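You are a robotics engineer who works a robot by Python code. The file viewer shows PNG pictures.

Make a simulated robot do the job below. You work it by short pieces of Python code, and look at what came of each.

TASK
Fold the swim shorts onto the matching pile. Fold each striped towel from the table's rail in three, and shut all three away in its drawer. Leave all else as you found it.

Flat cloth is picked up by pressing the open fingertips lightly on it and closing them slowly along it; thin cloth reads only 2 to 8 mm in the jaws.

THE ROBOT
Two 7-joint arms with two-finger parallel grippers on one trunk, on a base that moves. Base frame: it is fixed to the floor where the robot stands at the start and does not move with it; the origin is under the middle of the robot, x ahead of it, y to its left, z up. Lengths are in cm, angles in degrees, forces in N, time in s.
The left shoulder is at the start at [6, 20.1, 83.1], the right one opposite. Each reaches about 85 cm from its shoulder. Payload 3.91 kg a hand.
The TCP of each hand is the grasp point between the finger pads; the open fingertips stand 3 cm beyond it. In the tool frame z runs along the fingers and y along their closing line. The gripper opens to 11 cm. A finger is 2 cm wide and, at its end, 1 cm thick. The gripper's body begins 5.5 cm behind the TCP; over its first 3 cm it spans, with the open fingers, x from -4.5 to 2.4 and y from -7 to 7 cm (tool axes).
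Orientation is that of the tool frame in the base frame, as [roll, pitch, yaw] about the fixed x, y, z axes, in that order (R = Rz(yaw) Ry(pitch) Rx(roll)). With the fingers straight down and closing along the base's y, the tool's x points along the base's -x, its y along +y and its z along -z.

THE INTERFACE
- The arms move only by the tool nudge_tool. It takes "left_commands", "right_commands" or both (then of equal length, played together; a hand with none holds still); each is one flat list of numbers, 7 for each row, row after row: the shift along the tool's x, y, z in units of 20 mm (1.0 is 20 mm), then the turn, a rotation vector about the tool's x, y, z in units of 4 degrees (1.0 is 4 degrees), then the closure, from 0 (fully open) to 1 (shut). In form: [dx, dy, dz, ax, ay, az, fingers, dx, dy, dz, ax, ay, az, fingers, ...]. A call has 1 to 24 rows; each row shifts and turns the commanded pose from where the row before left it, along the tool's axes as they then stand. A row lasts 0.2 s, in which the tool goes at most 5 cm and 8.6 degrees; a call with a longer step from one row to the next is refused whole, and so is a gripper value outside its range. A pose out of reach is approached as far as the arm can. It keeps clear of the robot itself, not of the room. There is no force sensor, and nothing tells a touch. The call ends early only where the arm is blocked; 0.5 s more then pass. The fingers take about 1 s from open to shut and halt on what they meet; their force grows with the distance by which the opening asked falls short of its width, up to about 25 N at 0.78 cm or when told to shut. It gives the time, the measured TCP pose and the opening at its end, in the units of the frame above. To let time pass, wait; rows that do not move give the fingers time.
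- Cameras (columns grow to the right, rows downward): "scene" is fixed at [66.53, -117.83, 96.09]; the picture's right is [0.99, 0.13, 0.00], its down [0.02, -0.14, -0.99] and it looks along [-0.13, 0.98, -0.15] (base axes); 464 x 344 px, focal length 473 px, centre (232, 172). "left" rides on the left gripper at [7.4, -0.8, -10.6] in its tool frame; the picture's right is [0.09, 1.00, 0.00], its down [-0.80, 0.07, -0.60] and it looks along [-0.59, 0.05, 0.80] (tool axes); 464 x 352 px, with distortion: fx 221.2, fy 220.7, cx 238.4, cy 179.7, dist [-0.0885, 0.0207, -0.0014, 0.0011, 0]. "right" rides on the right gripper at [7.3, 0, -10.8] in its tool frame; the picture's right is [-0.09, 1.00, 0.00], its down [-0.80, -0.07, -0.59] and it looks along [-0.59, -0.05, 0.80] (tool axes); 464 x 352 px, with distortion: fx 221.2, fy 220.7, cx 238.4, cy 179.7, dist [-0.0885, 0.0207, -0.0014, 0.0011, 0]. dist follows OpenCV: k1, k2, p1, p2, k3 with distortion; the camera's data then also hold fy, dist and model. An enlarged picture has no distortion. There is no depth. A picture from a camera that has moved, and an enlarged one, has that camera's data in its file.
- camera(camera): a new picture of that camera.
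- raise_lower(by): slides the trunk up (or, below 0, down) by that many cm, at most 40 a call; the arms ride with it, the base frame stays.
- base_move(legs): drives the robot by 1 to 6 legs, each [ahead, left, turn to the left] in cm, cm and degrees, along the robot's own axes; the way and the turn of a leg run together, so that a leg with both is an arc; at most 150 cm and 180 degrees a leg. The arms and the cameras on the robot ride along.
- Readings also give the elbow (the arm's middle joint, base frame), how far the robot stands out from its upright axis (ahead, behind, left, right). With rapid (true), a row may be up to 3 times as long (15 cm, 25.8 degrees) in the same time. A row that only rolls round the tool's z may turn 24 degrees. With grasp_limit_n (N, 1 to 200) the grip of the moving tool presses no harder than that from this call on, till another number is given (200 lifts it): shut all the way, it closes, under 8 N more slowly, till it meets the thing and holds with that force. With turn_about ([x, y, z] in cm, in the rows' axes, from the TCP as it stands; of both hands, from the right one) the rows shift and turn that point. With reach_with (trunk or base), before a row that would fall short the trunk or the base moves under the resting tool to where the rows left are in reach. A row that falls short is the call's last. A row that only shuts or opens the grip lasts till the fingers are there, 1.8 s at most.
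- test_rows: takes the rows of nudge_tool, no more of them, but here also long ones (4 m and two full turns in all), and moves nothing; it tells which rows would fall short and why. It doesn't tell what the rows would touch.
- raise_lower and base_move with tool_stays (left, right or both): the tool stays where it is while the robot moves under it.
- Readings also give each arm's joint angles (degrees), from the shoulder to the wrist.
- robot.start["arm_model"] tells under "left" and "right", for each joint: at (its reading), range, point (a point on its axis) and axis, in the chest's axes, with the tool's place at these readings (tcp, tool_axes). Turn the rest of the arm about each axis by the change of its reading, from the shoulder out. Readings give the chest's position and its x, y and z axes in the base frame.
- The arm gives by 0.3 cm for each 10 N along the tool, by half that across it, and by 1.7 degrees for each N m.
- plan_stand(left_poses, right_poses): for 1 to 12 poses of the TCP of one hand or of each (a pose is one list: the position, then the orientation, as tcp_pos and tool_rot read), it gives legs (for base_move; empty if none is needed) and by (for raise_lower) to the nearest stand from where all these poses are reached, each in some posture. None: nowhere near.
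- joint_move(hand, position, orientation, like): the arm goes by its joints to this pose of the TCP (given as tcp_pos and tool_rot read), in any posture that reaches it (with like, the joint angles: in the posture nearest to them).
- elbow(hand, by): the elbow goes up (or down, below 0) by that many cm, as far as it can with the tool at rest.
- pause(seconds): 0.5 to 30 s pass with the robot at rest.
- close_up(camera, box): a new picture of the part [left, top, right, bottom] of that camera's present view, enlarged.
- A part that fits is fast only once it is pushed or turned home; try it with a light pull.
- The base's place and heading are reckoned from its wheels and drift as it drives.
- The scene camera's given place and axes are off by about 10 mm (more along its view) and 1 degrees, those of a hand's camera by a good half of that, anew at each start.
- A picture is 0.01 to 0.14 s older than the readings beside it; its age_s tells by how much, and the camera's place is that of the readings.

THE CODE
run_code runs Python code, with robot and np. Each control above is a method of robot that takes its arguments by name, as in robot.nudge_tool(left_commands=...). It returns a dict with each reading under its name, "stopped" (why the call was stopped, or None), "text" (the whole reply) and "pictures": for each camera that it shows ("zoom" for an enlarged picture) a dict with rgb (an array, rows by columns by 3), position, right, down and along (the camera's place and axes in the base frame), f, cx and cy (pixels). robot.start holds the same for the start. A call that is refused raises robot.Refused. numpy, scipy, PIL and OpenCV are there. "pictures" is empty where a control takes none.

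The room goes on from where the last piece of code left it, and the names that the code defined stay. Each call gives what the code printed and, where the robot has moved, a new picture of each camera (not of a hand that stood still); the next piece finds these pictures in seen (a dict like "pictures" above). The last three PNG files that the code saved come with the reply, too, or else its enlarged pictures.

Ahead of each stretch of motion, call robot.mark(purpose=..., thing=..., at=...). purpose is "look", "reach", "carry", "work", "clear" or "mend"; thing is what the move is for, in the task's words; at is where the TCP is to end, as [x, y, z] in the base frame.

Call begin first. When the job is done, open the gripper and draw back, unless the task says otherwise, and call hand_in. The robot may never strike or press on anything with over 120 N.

Request:
begin()

```text
The code runs in /workdir/runs/start0.
time: 0.0
left_tcp_pos: [48.97, 9.08, 85.04]
left_tool_rot: [180.0, -0.1, 180.0]
left_gripper_width: 10.99
left_joint angles: [-24.8, 31.2, -2.8, 80.5, -17.5, 76.8, 27.5]
left_elbow: [21.9, 23.2, 112.8]
right_tcp_pos: [34.3, -28.53, 82.48]
right_tool_rot: [179.9, 0.0, 179.9]
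right_gripper_width: 10.99
right_joint angles: [-9.9, -1.0, -11.8, 113.9, -21.9, 67.8, 6.7]
right_elbow: [5.4, -31.8, 114.8]
trunk travel left (down, up): [-27.5, 31.5]
robot x, y, heading: [0.19, -0.05, -0.3]
stands out: [54.0, 29.0, 30.0, 38.0]
chest position: [0.13, -0.04, 83.08]
chest axes: [[1.0, 0.0, -0.0015], [0.0, 1.0, 0.0005], [0.0015, -0.0005, 1.0]]
at 0 s; pictures: scene, right, left
```

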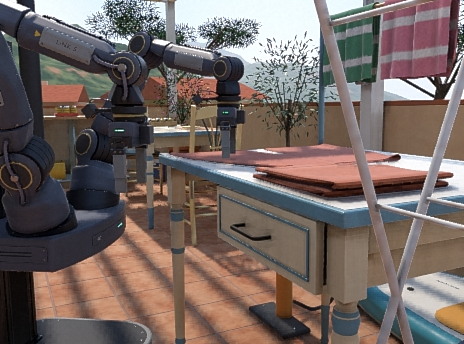

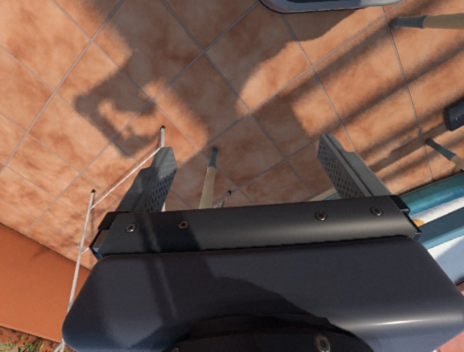

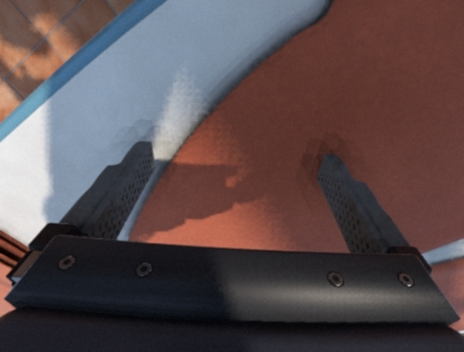

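```python
from PIL import Image
import cv2, json
print(robot.start.keys())
for k,v in robot.start.items():
    if k not in('pictures','text'): print(k,v)
for k,p in robot.start['pictures'].items():
    print(k,{a:b for a,b in p.items() if a!='rgb'})
def sv(p,name,s=1):
    im=Image.fromarray(p['rgb'] if isinstance(p,dict) else p)
    if s!=1: im=im.resize((int(im.width*s),int(im.height*s)),Image.LANCZOS)
    im.save(name)
r=robot.close_up(camera='scene',box=[140,110,464,344]); z=r['pictures']['zoom']; print(z['rgb'].shape,{a:b for a,b in z.items() if a!='rgb'}); sv(z,'a.png',2)
r=robot.close_up(camera='scene',box=[280,0,464,140]); z=r['pictures']['zoom']; sv(z,'b.png',2)
sv(robot.start['pictures']['scene'],'c.png',2.5)
```

```text
dict_keys(['stopped', 'text', 'time', 'left_tcp_pos', 'left_tool_rot', 'left_gripper_width', 'left_joint angles', 'left_elbow', 'right_tcp_pos', 'right_tool_rot', 'right_gripper_width', 'right_joint angles', 'right_elbow', 'trunk travel left (down, up)', 'robot x, y, heading', 'stands out', 'chest position', 'chest axes', 'pictures', 'arm_model'])
stopped None
time 0.0
left_tcp_pos [48.97, 9.08, 85.04]
left_tool_rot [180.0, -0.1, 180.0]
left_gripper_width 10.99
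left_joint angles [-24.8, 31.2, -2.8, 80.5, -17.5, 76.8, 27.5]
left_elbow [21.9, 23.2, 112.8]
right_tcp_pos [34.3, -28.53, 82.48]
right_tool_rot [179.9, 0.0, 179.9]
right_gripper_width 10.99
right_joint angles [-9.9, -1.0, -11.8, 113.9, -21.9, 67.8, 6.7]
right_elbow [5.4, -31.8, 114.8]
trunk travel left (down, up) [-27.5, 31.5]
robot x, y, heading [0.19, -0.05, -0.3]
stands out [54.0, 29.0, 30.0, 38.0]
chest position [0.13, -0.04, 83.08]
chest axes [[1.0, 0.0, -0.0015], [0.0, 1.0, 0.0005], [0.0015, -0.0005, 1.0]]
arm_model {'left': {'at': [-24.76, 31.21, -2.85, 80.49, -17.49, 76.76, 27.49], 'range': [[-129.0, 129.0], [-84.0, 118.0], [-147.0, 147.0], [2.0, 152.0], [-164.0, 164.0], [-115.0, 115.0], [-172.0, 172.0]], 'point': [[5.9, 14.65, -15.09], [5.87, 20.18, 0.02], [10.63, 21.09, 8.93], [21.73, 23.22, 29.72], [30.36, 18.72, 27.45], [48.68, 9.18, 22.63], [48.69, 9.17, 15.63]], 'axis': [[-0.0014, 0.3434, 0.9392], [0.4193, 0.8529, -0.3112], [-0.4692, -0.0898, -0.8785], [0.3801, 0.8774, -0.2927], [-0.8637, 0.45, 0.2272], [0.462, 0.8869, -0.0001], [-0.0017, 0.001, 1.0]], 'slides': [False, False, False, False, False, False, False], 'tcp': [48.71, 9.16, 2.13], 'tool_axes': [[-1.0, 0.0004, -0.0017], [0.0004, 1.0, -0.001], [0.0017, -0.001, -1.0]]}, 'right': {'at': [-9.9, -0.97, -11.81, 113.91, -21.89, 67.82, 6.7], 'range': [[-129.0, 129.0], [-84.0, 118.0], [-147.0, 147.0], [2.0, 152.0], [-164.0, 164.0], [-115.0, 115.0], [-172.0, 172.0]], 'point': [[5.9, -14.59, -15.08], [5.87, -20.1, 0.04], [5.69, -23.6, 9.56], [5.26, -31.77, 31.76], [14.46, -30.71, 28.01], [34.0, -28.46, 20.05], [34.01, -28.45, 13.05]], 'axis': [[0.0014, 0.3425, -0.9395], [-0.1725, 0.9255, 0.3371], [-0.018, -0.3451, 0.9384], [0.0327, 0.9378, 0.3456], [0.9209, 0.1061, -0.3752], [-0.1145, 0.9934, -0.0001], [0.0025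, 0.0002, -1.0]], 'slides': [False, False, False, False, False, False, False], 'tcp': [34.05, -28.45, -0.45], 'tool_axes': [[-1.0, 0.0022, -0.0025], [0.0022, 1.0, 0.0002], [0.0025, 0.0002, -1.0]]}}
scene {'position': array([  66.53, -117.83,   96.09]), 'right': array([0.9912, 0.1326, 0.    ]), 'down': array([ 0.0194, -0.145 , -0.9892]), 'along': array([-0.1312,  0.9805, -0.1463]), 'f': 472.6, 'cx': 232.0, 'cy': 172.0, 'age_s': 0.096}
right {'position': array([ 27.05, -28.52,  93.31]), 'right': array([ 0.0894,  0.996 , -0.0013]), 'down': array([ 0.8014, -0.0712,  0.5941]), 'along': array([ 0.5916, -0.054 , -0.8045]), 'f': 221.2, 'cx': 238.4, 'cy': 179.7, 'fy': 220.7, 'dist': array([-0.0885,  0.0207, -0.0014,  0.0011,  0.    ]), 'model': 'radial', 'age_s': 0.038}
left {'position': array([41.66,  8.28, 95.56]), 'right': array([-0.0872,  0.9962, -0.001 ]), 'down': array([0.801 , 0.0707, 0.5945]), 'along': array([ 0.5923,  0.051 , -0.8042]), 'f': 221.2, 'cx': 238.4, 'cy': 179.7, 'fy': 220.7, 'dist': array([-0.0885,  0.0207, -0.0014,  0.0011,  0.    ]), 'model': 'radial', 'age_s': 0.037}
(344, 464, 3) {'position': array([  66.53, -117.83,   96.09]), 'right': array([0.9912, 0.1326, 0.    ]), 'down': array([ 0.0194, -0.145 , -0.9892]), 'along': array([-0.1312,  0.9805, -0.1463]), 'f': 676.8, 'cx': 131.8, 'cy': 97.7, 'age_s': 0.096}
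at 0 s; pictures: a.png, b.png, c.png
```

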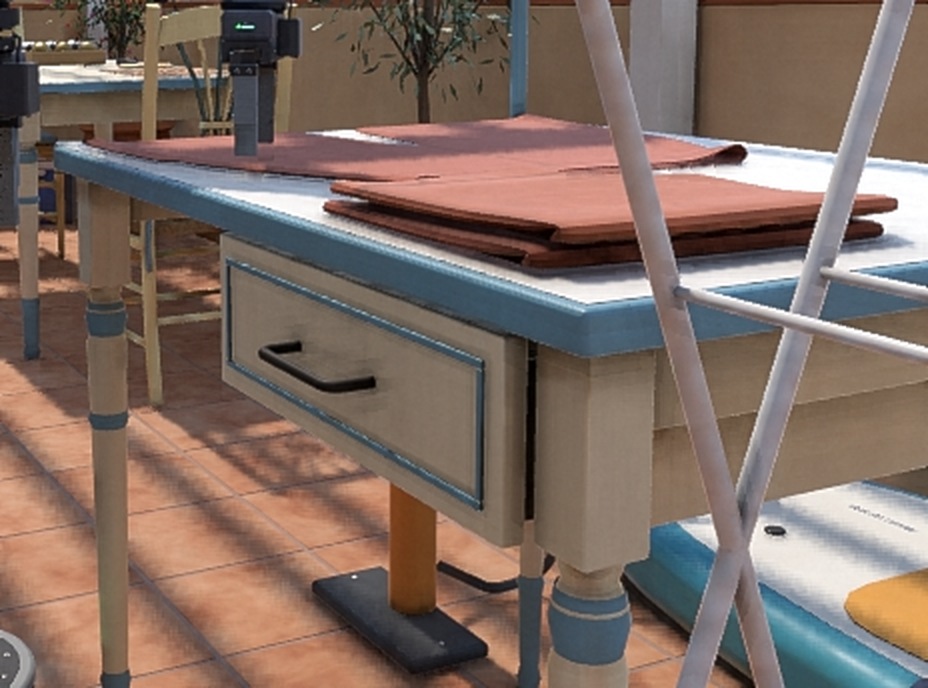

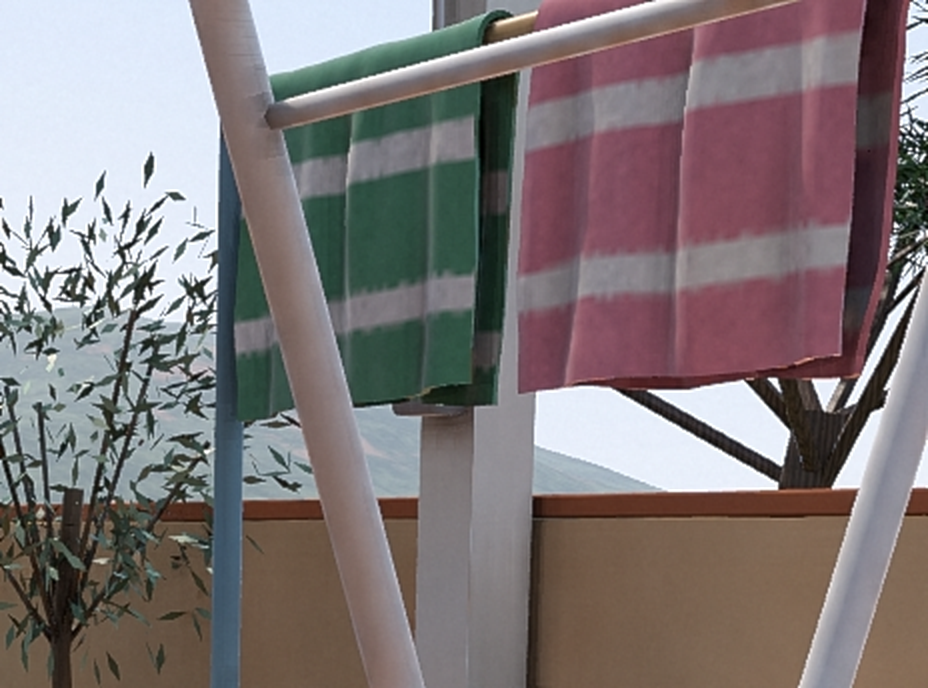

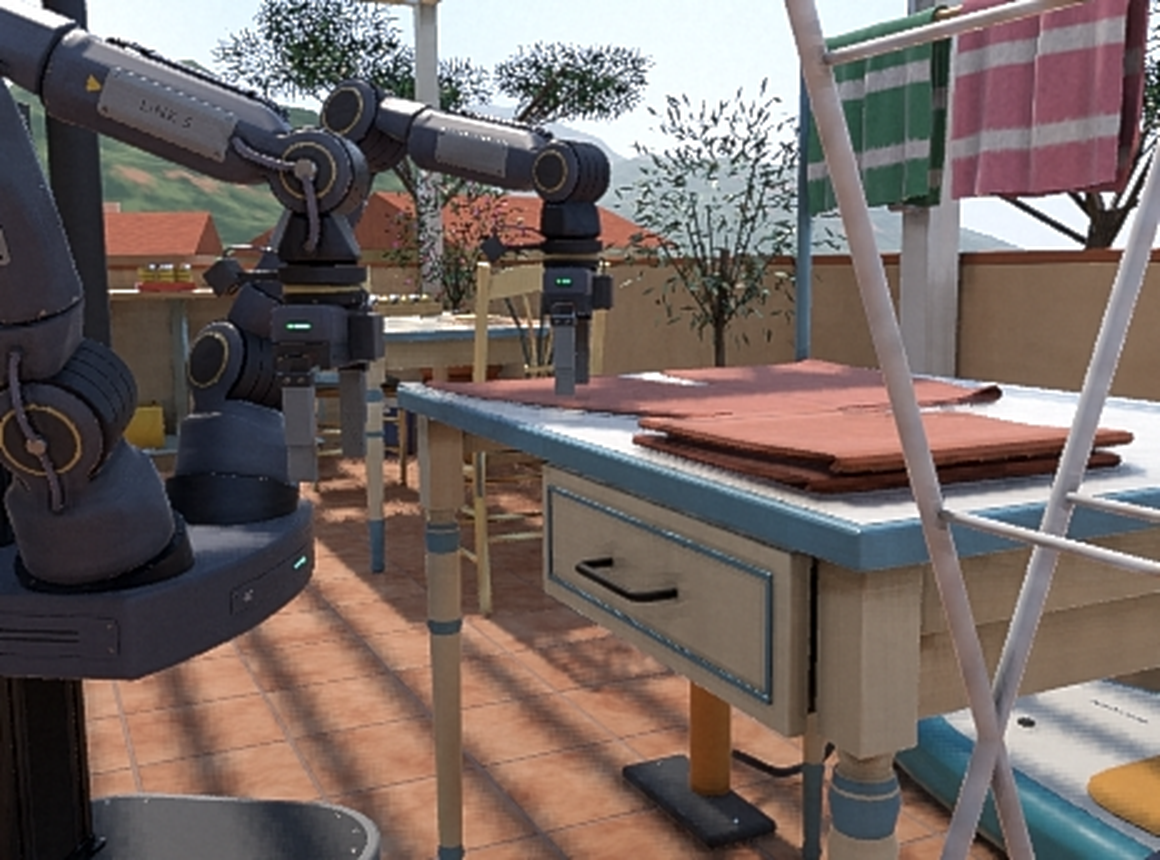

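```python
from scipy.spatial.transform import Rotation as Rot
np.set_printoptions(precision=2,suppress=True,linewidth=160)
def ray(p,u,v):
    f=p['f'];fy=p.get('fy',f)
    if 'dist' in p and p['dist'] is not None:
        K=np.array([[f,0,p['cx']],[0,fy,p['cy']],[0,0,1.]])
        x,y=cv2.undistortPoints(np.array([[[u,v]]],float),K,np.array(p['dist'],float))[0,0]
    else: x,y=(u-p['cx'])/f,(v-p['cy'])/fy
    d=np.array(p['along'])+x*np.array(p['right'])+y*np.array(p['down'])
    return np.array(p['position'],float),d/np.linalg.norm(d)
def onz(p,u,v,z):
    o,d=ray(p,u,v); return o+d*(z-o[2])/d[2]
def onplane(p,u,v,p0,n):
    o,d=ray(p,u,v); return o+d*np.dot(np.array(p0)-o,n)/np.dot(d,n)
def proj(p,P):
    P=np.atleast_2d(np.array(P,float))-p['position']
    x=P@p['right'];y=P@p['down'];z=P@p['along']
    x=x/z;y=y/z
    if 'dist' in p and p['dist'] is not None:
        k1,k2,p1,p2,k3=p['dist'];r2=x*x+y*y;c=1+k1*r2+k2*r2*r2
        x,y=x*c+2*p1*x*y+p2*(r2+2*x*x),y*c+p1*(r2+2*y*y)+2*p2*x*y
    return np.stack([p['cx']+p['f']*x,p['cy']+p.get('fy',p['f'])*y],1)
def tri(*obs):
    A=np.zeros((3,3));b=np.zeros(3);rs=[]
    for p,u,v in obs:
        o,d=ray(p,u,v);M=np.eye(3)-np.outer(d,d);A+=M;b+=M@o;rs.append((o,M))
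    X=np.linalg.solve(A,b)
    return X,[round(float(np.linalg.norm(M@(X-o))),2) for o,M in rs]
S0=robot.start['pictures']['scene'];L0=robot.start['pictures']['left'];R0=robot.start['pictures']['right']
for z in (74,76,78,80):
    print(z,'near corner',onz(S0,345,211,z),'left corner',onz(S0,160,153.5,z),'right edge',onz(S0,464,195,z),'post',onz(S0,321,144,z),'| L edge',onz(L0,0,118,z),onz(L0,140,0,z))
print('floor leg left',onz(S0,180,344,0), onz(R0,207,212,0), onz(R0,215,147,0),onz(R0,392,22,0),onz(R0,428,141,0), onz(R0,162,126,0),onz(R0,93,191,0))
sv(L0,'a.png',2);sv(R0,'b.png',2)
```

```text
74 near corner [ 76.94 -20.89  74.  ] left corner [ 8.43 80.52 74.  ] right edge [107.01   0.16  74.  ] post [ 80.21 137.61  74.  ] | L edge [ 51.56 -16.9   74.  ] [40.63  0.35 74.  ]
76 near corner [ 76.   -29.67  76.  ] left corner [13.69 62.56 76.  ] right edge [103.35 -10.53  76.  ] post [ 78.97 114.49  76.  ] | L edge [ 50.64 -14.57  76.  ] [40.73  1.08 76.  ]
78 near corner [ 75.05 -38.44  78.  ] left corner [18.95 44.61 78.  ] right edge [ 99.68 -21.21  78.  ] post [77.73 91.36 78.  ] | L edge [ 49.72 -12.23  78.  ] [40.82  1.82 78.  ]
80 near corner [ 74.11 -47.22  80.  ] left corner [24.21 26.65 80.  ] right edge [ 96.02 -31.89  80.  ] post [76.5  68.23 80.  ] | L edge [48.81 -9.9  80.  ] [40.92  2.56 80.  ]
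floor leg left [22.27 55.47  0.  ] [117.73 -55.4    0.  ] [ 75.46 -44.11   0.  ] [30.28 26.47  0.  ] [80.52 59.61  0.  ] [ 62.61 -66.41   0.  ] [  96.43 -117.95    0.  ]
at 0 s; pictures: a.png, b.png
```

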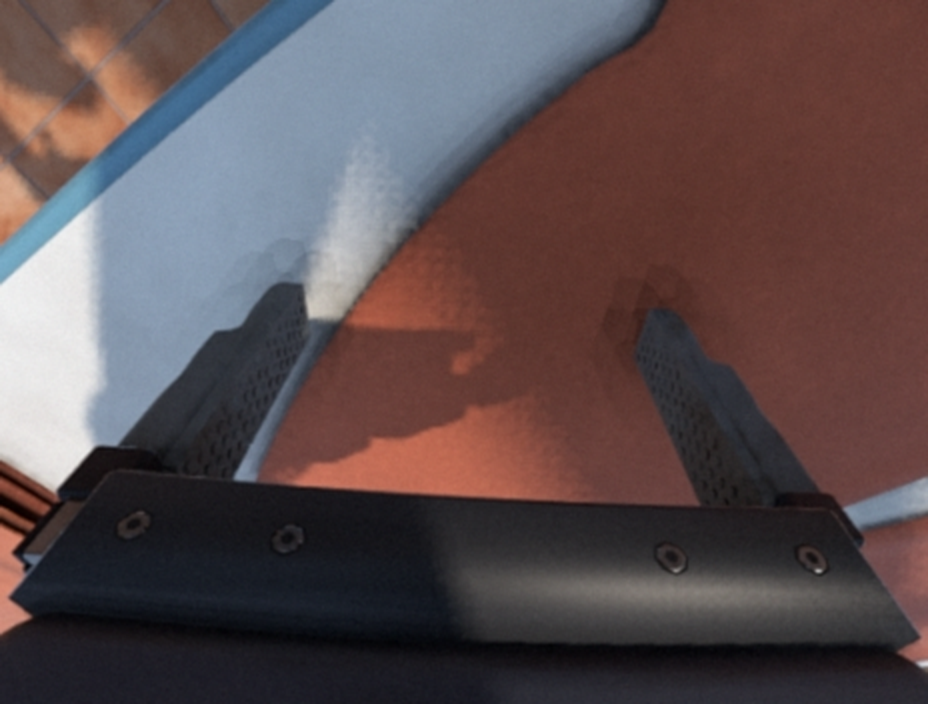

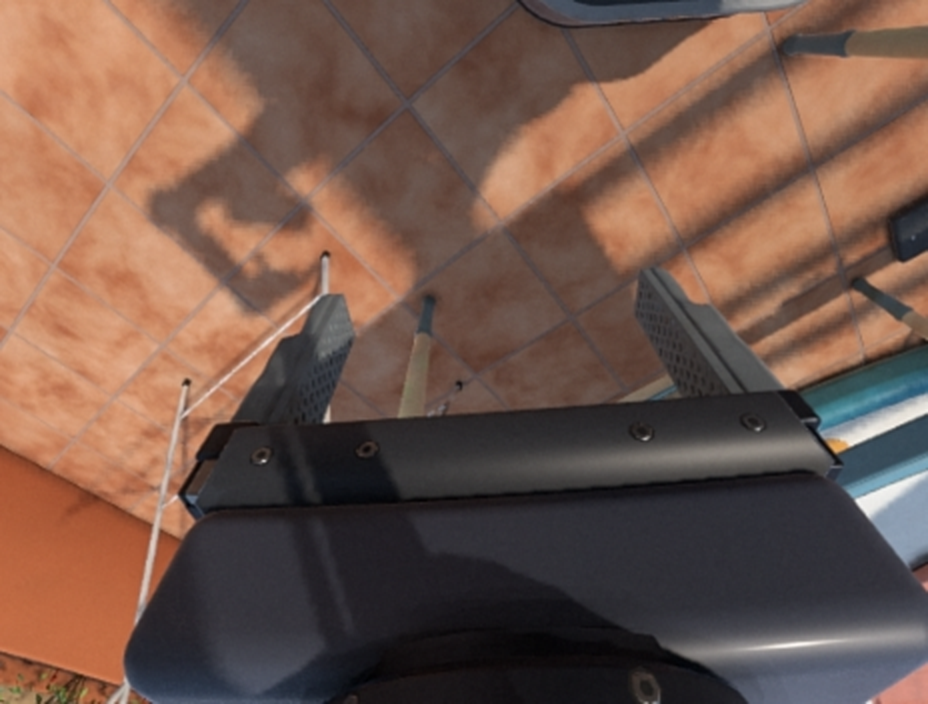

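```python
robot.mark(purpose='look',thing='swim shorts and pile on the table',at=[49,9,113])
r=robot.raise_lower(by=28)
print(r['text'])
```

```text
time: 4.0
left_tcp_pos: [48.97, 9.1, 112.96]
left_tool_rot: [180.0, -0.2, 180.0]
left_gripper_width: 10.99
left_joint angles: [-24.9, 31.2, -3.1, 80.6, -17.4, 76.7, 27.4]
left_elbow: [21.9, 23.1, 140.8]
right_tcp_pos: [34.33, -28.54, 110.41]
right_tool_rot: [179.9, -0.1, 179.9]
right_gripper_width: 10.99
right_joint angles: [-6.1, -0.9, -8.1, 113.9, -21.8, 67.8, 6.6]
right_elbow: [5.5, -31.8, 142.8]
trunk travel left (down, up): [-55.5, 3.5]
robot x, y, heading: [0.19, -0.05, -0.3]
stands out: [54.0, 29.0, 30.0, 38.0]
chest position: [0.17, -0.05, 111.05]
chest axes: [[1.0, 0.0, -0.0015], [0.0, 1.0, 0.0005], [0.0015, -0.0005, 1.0]]
at 4 s; pictures: scene, right, left
```

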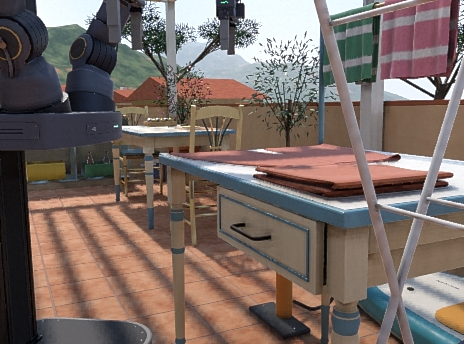

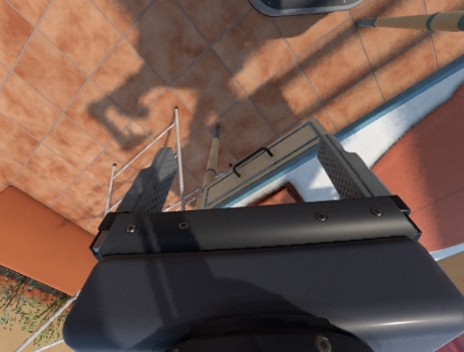

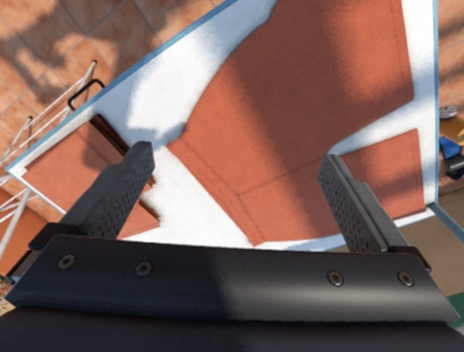

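```python
L1=seen['left'];R1=seen['right'];S1=seen['scene']
sv(L1,'a.png',2.5)
print('near corner',tri((L1,5,169),(S1,345,211)))
print('post',tri((L1,428,207),(S1,321,144)))
print('shorts corner',tri((L1,252,245),(S1,400,156)))
print('handle', tri((L1,71,103),(R1,237,166),(S1,258,240)), tri((L1,95,80),(R1,264,148),(S1,231,227)))
TH=np.radians(34); TO=np.array([49,-10,0.])
def Tm(): return np.array([[np.cos(TH),-np.sin(TH),0],[np.sin(TH),np.cos(TH),0],[0,0,1]])
def W(p): return TO+np.array(p,float)@Tm().T
def T(p): return (np.array(p,float)-TO)@Tm()
def ortho(p,z,ur=(-15,80),vr=(-60,60),s=8,grid=10):
    us=np.arange(ur[1],ur[0],-1/s);vs=np.arange(vr[1],vr[0],-1/s)
    U,V=np.meshgrid(us,vs,indexing='ij')
    P=W(np.stack([U.ravel(),V.ravel(),np.full(U.size,z)],1))
    q=proj(p,P).astype(np.float32)
    D=P-p['position'];zz=D@p['along'];rr=np.hypot(D@p['right'],D@p['down'])/np.maximum(zz,1e-6)
    q[(zz<=0)|(rr>1.7)]=-10
    im=cv2.remap(p['rgb'],q[:,0].reshape(U.shape),q[:,1].reshape(U.shape),cv2.INTER_CUBIC)
    im=np.ascontiguousarray(im);ov=im.copy()
    for u in range(int(np.ceil(ur[0]/grid))*grid,int(ur[1])+1,grid):
        y=int(round((ur[1]-u)*s));cv2.line(ov,(0,y),(im.shape[1],y),(255,255,0),1)
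    for v in range(int(np.ceil(vr[0]/grid))*grid,int(vr[1])+1,grid):
        x=int(round((vr[1]-v)*s));cv2.line(ov,(x,0),(x,im.shape[0]),(255,255,0),1)
    im=cv2.addWeighted(im,0.7,ov,0.3,0)
    for u in range(int(np.ceil(ur[0]/grid))*grid,int(ur[1])+1,grid):
        cv2.putText(im,str(u),(2,int((ur[1]-u)*s)-2),0,0.45,(0,255,255),1)
    for v in range(int(np.ceil(vr[0]/grid))*grid,int(vr[1])+1,grid):
        cv2.putText(im,str(v),(int((vr[1]-v)*s)+2,12),0,0.45,(0,255,255),1)
    return im
sv(ortho(L1,80),'b.png')
z=robot.close_up(camera='left',box=[0,90,190,240])['pictures']['zoom'];sv(z,'c.png',2)
```

```text
near corner (array([ 74.5 , -47.96,  80.5 ]), [0.57, 0.57])
post (array([76.89, 64.27, 80.88]), [0.81, 0.81])
shorts corner (array([95.68, 17.17, 81.75]), [0.53, 0.53])
handle (array([ 60.17, -31.86,  70.39]), [0.53, 0.35, 0.21]) (array([ 54.41, -24.25,  70.73]), [0.5, 0.29, 0.6])
at 4 s; pictures: a.png, b.png, c.png
```

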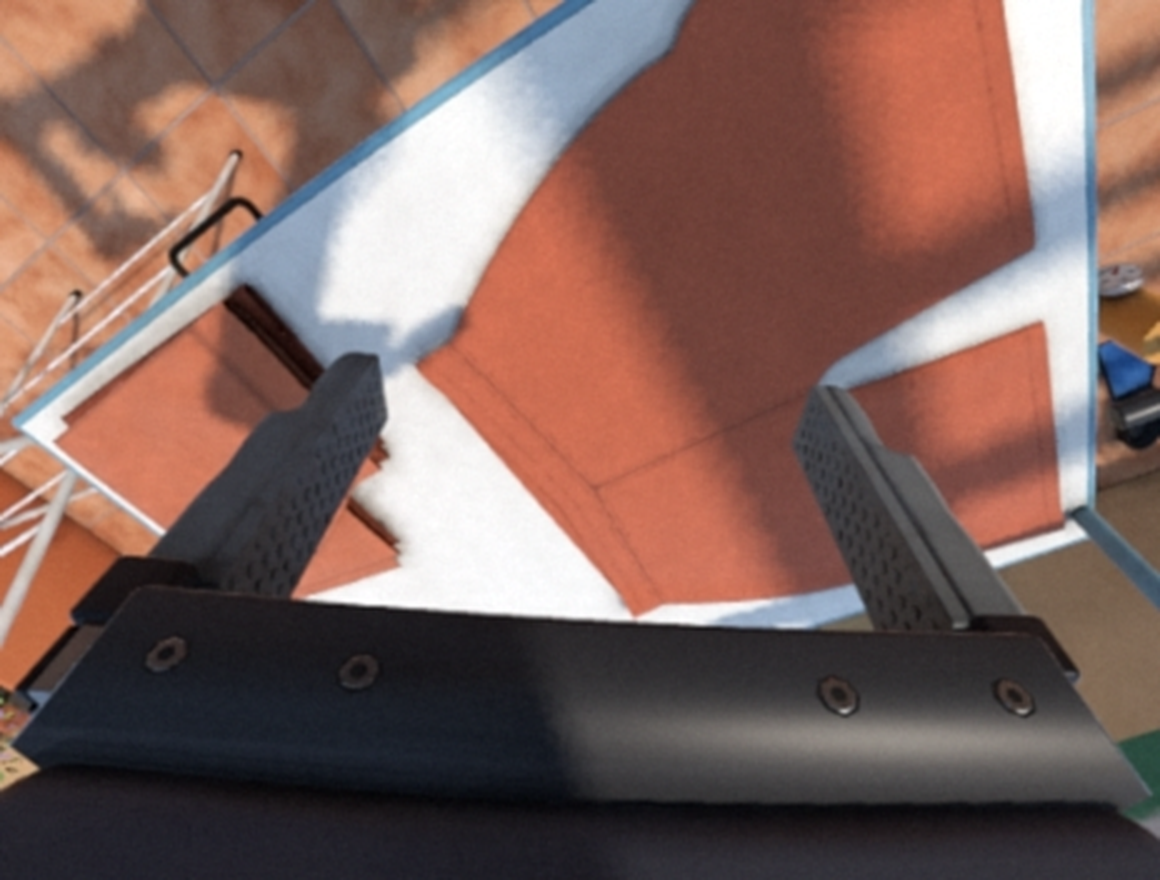

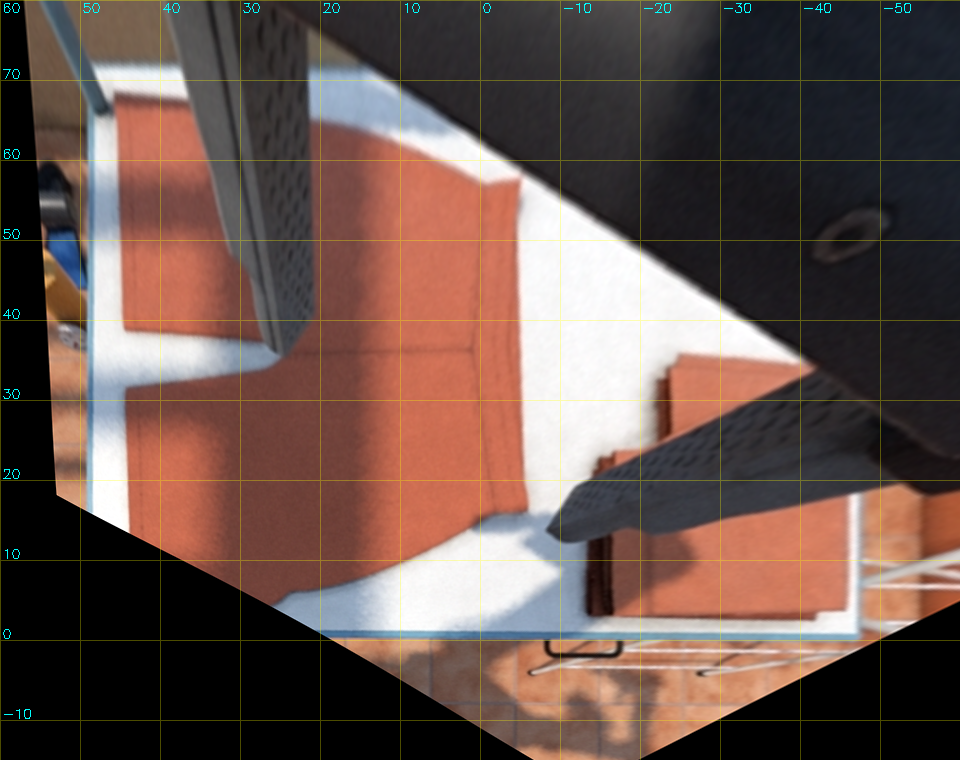

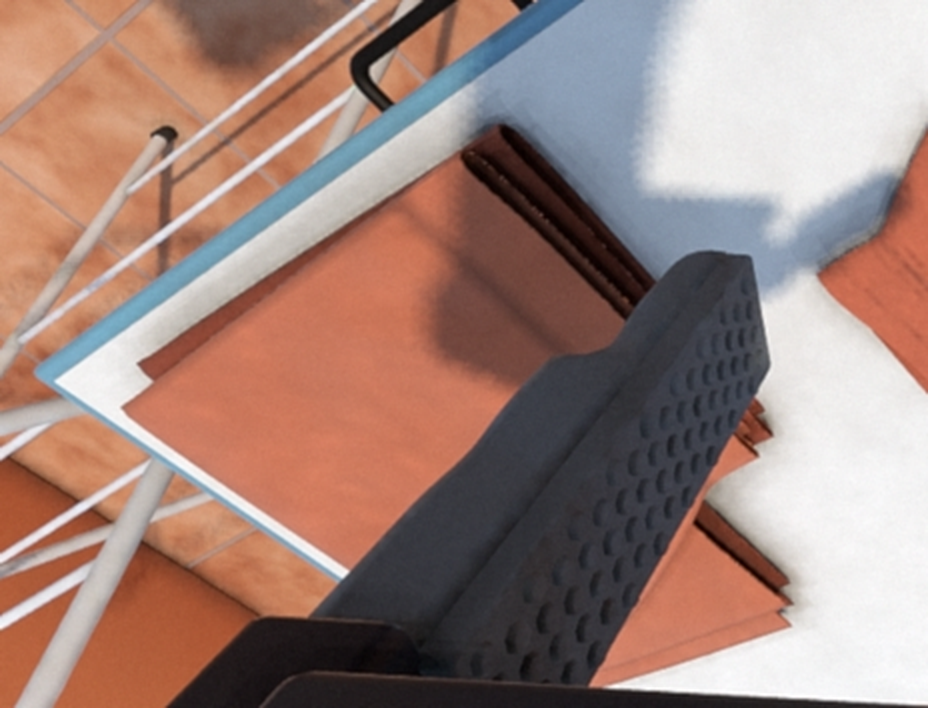

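```python
nU=Tm()[:,0]
def onu(p,x,y,u): return T(onplane(p,x,y,W([u,0,0]),nU))
zb=robot.close_up(camera='scene',box=[280,0,464,140])['pictures']['zoom']
for nm,(x,y) in dict(g_bl=(238,421),g_br=(470,384),g_top=(495,12),g_backbr=(497,403),p_bl=(518,392),p_br=(840,356),p_back=(858,376),rail=(520,24)).items():
    print(nm,onu(zb,x/2,y/2,64.5),onu(zb,x/2,y/2,66.5))
za=robot.close_up(camera='scene',box=[140,110,464,344])['pictures']['zoom']
for nm,(x,y) in dict(tl=(222,234),bl=(222,380),tr=(515,338),br=(512,545),h1=(263,353),h2=(325,387)).items():
    print(nm,onu(za,x/2,y/2,1),onu(za,x/2,y/2,-4))
print(T([60.17,-31.86,70.39]),T([54.41,-24.25,70.73]),T([0.19,-0.05,0]),T([62.6,-66.4,0]),T([96.4,-118,0]))
for box,n in (([240,140,380,210],'a.png'),([340,140,464,215],'b.png'),([400,0,464,100],'c.png')):
    sv(robot.close_up(camera='scene',box=box)['pictures']['zoom'],n,2)
```

```text
g_bl [ 64.5   46.17 102.16] [ 66.5   48.8  102.27]
g_br [ 64.5   21.26 103.82] [ 66.5   23.44 103.96]
g_top [ 64.5   20.41 127.36] [ 66.5   22.57 127.92]
g_backbr [ 64.5   18.67 102.48] [ 66.5   20.81 102.6 ]
p_bl [ 64.5   16.81 103.11] [ 66.5   18.91 103.24]
p_br [ 64.5   -7.75 104.06] [ 66.5   -6.09 104.2 ]
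p_back [ 64.5   -9.   102.91] [ 66.5   -7.37 103.04]
rail [ 64.5   18.1  126.21] [ 66.5   20.23 126.75]
tl [ 1.    2.99 76.19] [-4.   -7.94 78.32]
bl [ 1.    3.12 63.47] [-4.   -7.82 66.96]
tr [  1.   -37.54  76.53] [ -4.   -44.13  78.63]
br [  1.   -37.8   64.09] [ -4.   -44.37  67.51]
h1 [ 1.   -4.79 67.76] [ -4.   -14.89  70.79]
h2 [  1.   -15.04  67.66] [ -4.   -24.04  70.7 ]
[ -2.96 -24.37  70.39] [ -3.48 -14.84  70.73] [-34.9   35.54   0.  ] [-20.26 -54.36   0.  ] [ -21.1  -116.04    0.  ]
at 4 s; pictures: a.png, b.png, c.png
```

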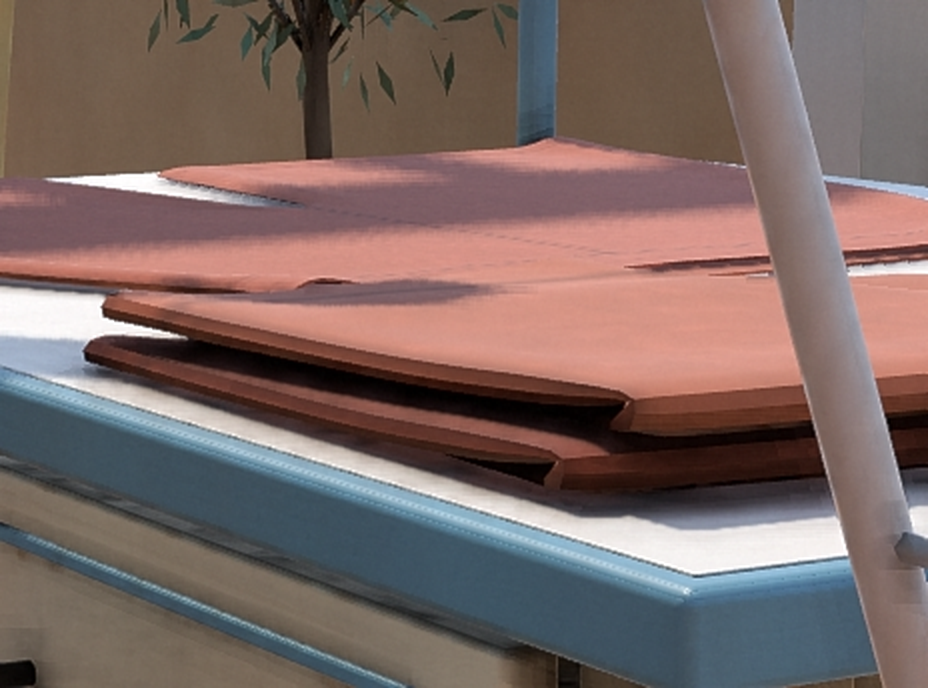

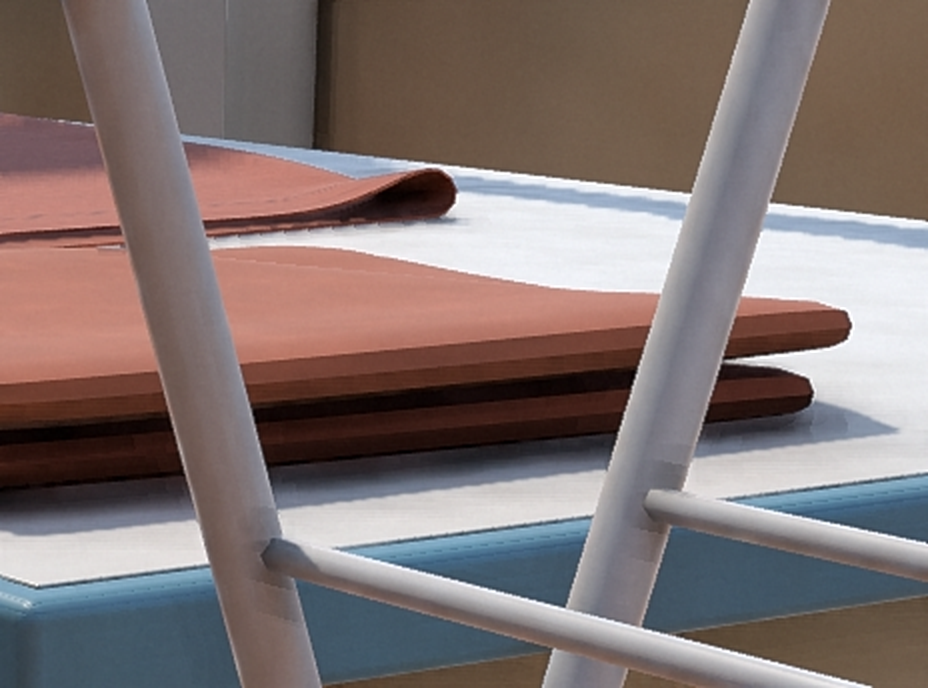

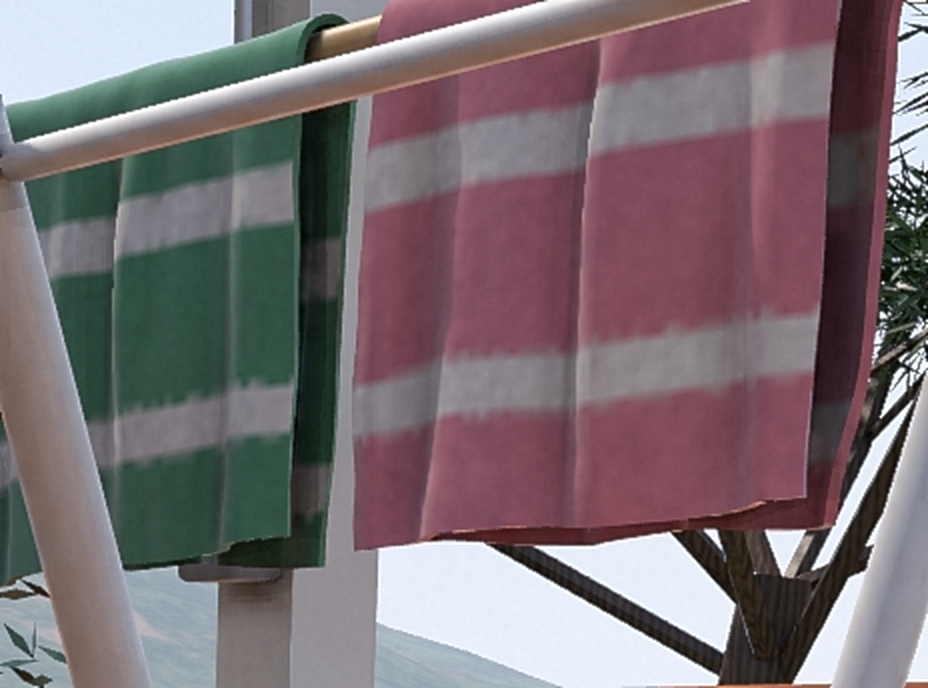

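```python
z=robot.close_up(camera='scene',box=[0,80,200,344])['pictures']['zoom'];sv(z,'a.png',2)
z2=robot.close_up(camera='right',box=[230,0,464,175])['pictures']['zoom'];sv(z2,'b.png',2)
print('pump',T(onz(S1,250,310,2)),T(onz(S1,288,340,2)),T(onz(S1,310,330,2)), T(onz(R1,461,108,1)))
print('legs',[T(x) for x in ([75.46,-44.11,0],[30.28,26.47,0],[80.52,59.61,0])])
print('board',T(onz(S1,360,305,5)),T(onz(S1,420,344,5)))
print('base front', tri((R0,272,11),(R1,258,12)),tri((R0,385,5),(R1,355,6)))
for zz in (15,20,25,30,35): print(zz,onz(R0,275,12,zz),onz(R1,262,14,zz),onz(R0,385,6,zz),onz(R1,355,7,zz),onz(R0,259,0,zz),onz(R1,249,0,zz),onz(S1,150,336,zz))
for y in (-15,-7,0): print(y,onplane(S1,122,125,[0,y,0],[0,1,0]),onplane(S1,118,140,[0,y,0],[0,1,0]),onplane(S1,50,149,[0,y,0],[0,1,0]),onplane(S1,35,300,[0,y,0],[0,1,0]),onplane(S1,27,160,[0,y,0],[0,1,0]))
```

```text
pump [52.54 80.49  2.  ] [52.98 49.51  2.  ] [65.81 52.5   2.  ] [81.59 73.7   1.  ]
legs [array([  2.86, -43.07,   0.  ]), array([ 4.87, 40.7 ,  0.  ]), array([65.06, 40.08,  0.  ])]
board [96.63 57.17  5.  ] [93.17 19.86  5.  ]
base front (array([ 25.49, -23.55,  53.9 ]), [0.44, 0.44]) (array([ 24.23,  30.21, -13.96]), [0.53, 0.53])
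15 [ 25.14 -17.8   15.  ] [ 24.69 -19.09  15.  ] [25.62 14.4  15.  ] [24.75 17.71 15.  ] [ 21.87 -22.32  15.  ] [ 19.65 -23.92  15.  ] [17.43 32.43 15.  ]
20 [ 25.26 -18.49  20.  ] [ 24.8  -19.54  20.  ] [25.71 11.66 20.  ] [24.86 15.53 20.  ] [ 22.2  -22.72  20.  ] [ 20.   -24.14  20.  ] [20.46 23.17 20.  ]
25 [ 25.38 -19.17  25.  ] [ 24.91 -19.98  25.  ] [25.8   8.92 25.  ] [24.97 13.35 25.  ] [ 22.53 -23.11  25.  ] [ 20.35 -24.36  25.  ] [23.48 13.9  25.  ]
30 [ 25.51 -19.86  30.  ] [ 25.02 -20.42  30.  ] [25.9   6.18 30.  ] [25.08 11.18 30.  ] [ 22.86 -23.51  30.  ] [ 20.7  -24.57  30.  ] [26.51  4.64 30.  ]
35 [ 25.63 -20.54  35.  ] [ 25.14 -20.87  35.  ] [25.99  3.44 35.  ] [25.19  9.   35.  ] [ 23.19 -23.9   35.  ] [ 21.05 -24.79  35.  ] [29.54 -4.63 35.  ]
-15 [ 27.72 -15.    90.98] [ 26.66 -15.    87.58] [ 10.11 -15.    85.31] [  3.96 -15.    48.01] [  4.21 -15.    82.64]
-7 [24.7  -7.   90.58] [23.55 -7.   86.92] [ 5.72 -7.   84.47] [-0.91 -7.   44.27] [-0.64 -7.   81.6 ]
0 [22.06  0.   90.23] [20.84  0.   86.34] [ 1.88  0.   83.74] [-5.17  0.   41.  ] [-4.89  0.   80.68]
at 4 s; pictures: a.png, b.png
```

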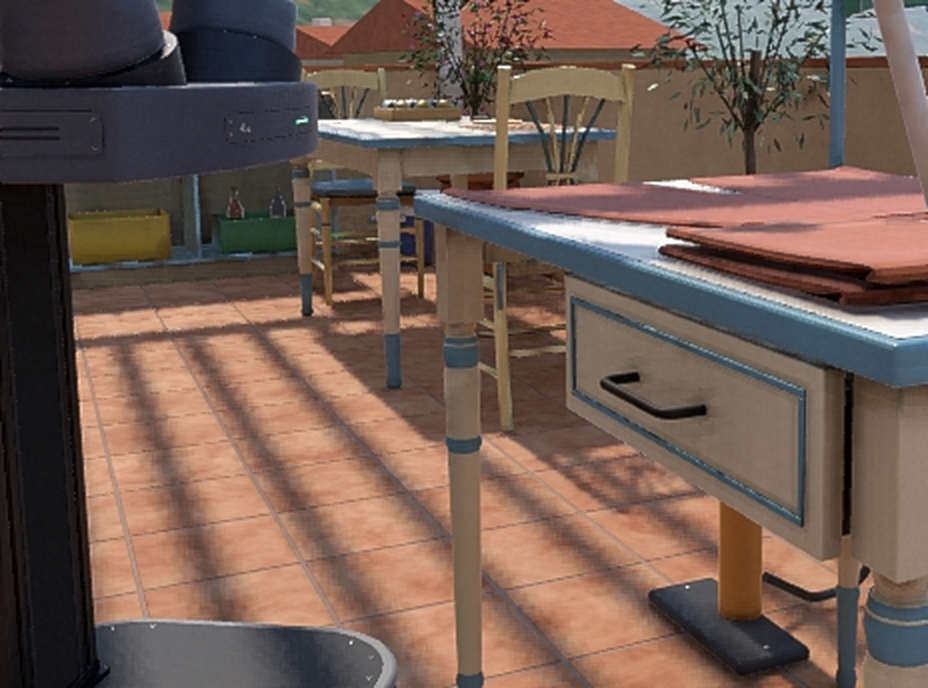

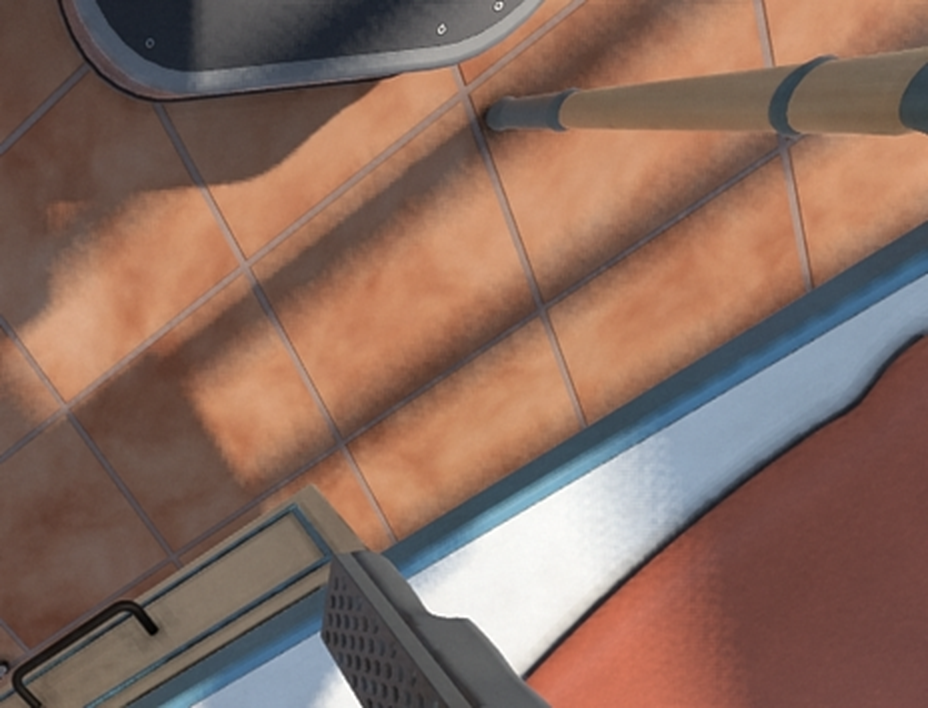

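```python
AM=robot.start['arm_model']
ST=dict(r)
def upd(res):
    global ST
    ST={**ST,**{k:v for k,v in res.items() if k not in('pictures',)}}
    return res
def Rw(rot): return Rot.from_euler('xyz',rot,degrees=True).as_matrix()
def pose(h):  # table frame
    return T(ST[h+'_tcp_pos']), Tm().T@Rw(ST[h+'_tool_rot'])
def basepose():
    x,y,hd=ST['robot x, y, heading']; p=T([x,y,0]); return np.array([p[0],p[1],hd-np.degrees(TH)])
def show():
    print('t',ST['time'],'stopped',ST.get('stopped'),'base',basepose(),'chest z',ST['chest position'][2])
    for h in('left','right'):
        p,R=pose(h); print(h,p,'z',R[:,2],'x',R[:,0],'w',ST[h+'_gripper_width'],'q',ST[h+'_joint angles'],'elb',T(ST[h+'_elbow']))
def leg(a,b):
    d=np.array(b[:2],float)-a[:2];h=np.radians(a[2]);t=np.radians(b[2]-a[2])
    d=np.array([[np.cos(h),np.sin(h)],[-np.sin(h),np.cos(h)]])@d
    if abs(t)>1e-4:
        M=np.array([[np.sin(t),-(1-np.cos(t))],[1-np.cos(t),np.sin(t)]])/t; d=np.linalg.solve(M,d)
    return [round(float(d[0]),2),round(float(d[1]),2),round(float(np.degrees(t)),2)]
def drive(*goals,**kw):
    a=basepose();legs=[]
    for g in goals: legs.append(leg(a,np.array(g,float)));a=np.array(g,float)
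    print('legs',legs)
    res=upd(robot.base_move(legs=legs,**kw));return res
robot.mark(purpose='reach',thing='swim shorts',at=list(W([16,19,113])))
r=drive([-33,10,0]);show()
```

```text
legs [[9.49, -24.21, 34.3]]
t 6.4 stopped None base [-32.76  10.31   0.1 ] chest z 111.05
left [ 15.92  19.51 113.04] z [-0. -0. -1.] x [-1. -0.  0.] w 10.99 q [-24.9, 31.3, -3.0, 80.4, -17.4, 76.9, 27.4] elb [-11.33  33.45 140.7 ]
right [  1.41 -18.16 110.44] z [-0.  0. -1.] x [-1. -0.  0.] w 10.99 q [-6.1, -1.0, -8.1, 113.9, -21.8, 67.9, 6.6] elb [-27.52 -21.48 142.8 ]
at 6 s; pictures: scene, right, left
```

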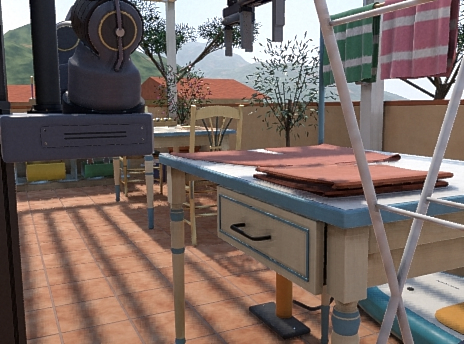

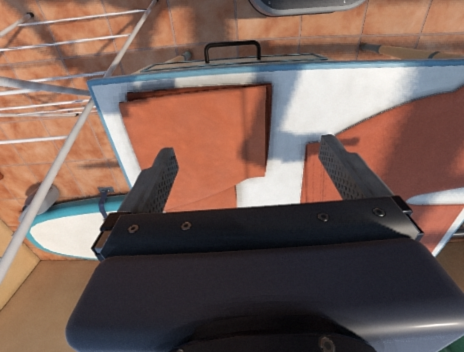

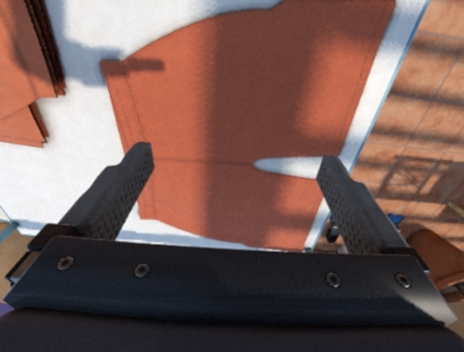

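```python
L2=seen['left'];R2=seen['right'];S2=seen['scene']
sv(np.concatenate([ortho(L2,80.5,s=6),ortho(R2,80.5,s=6)],0),'a.png')
zp=robot.close_up(camera='right',box=[80,50,300,215])['pictures']['zoom'];sv(zp,'b.png',2)
zl=robot.close_up(camera='left',box=[0,0,200,152])['pictures']['zoom'];sv(zl,'c.png',2)
```

```text
at 6 s; pictures: a.png, b.png, c.png
```

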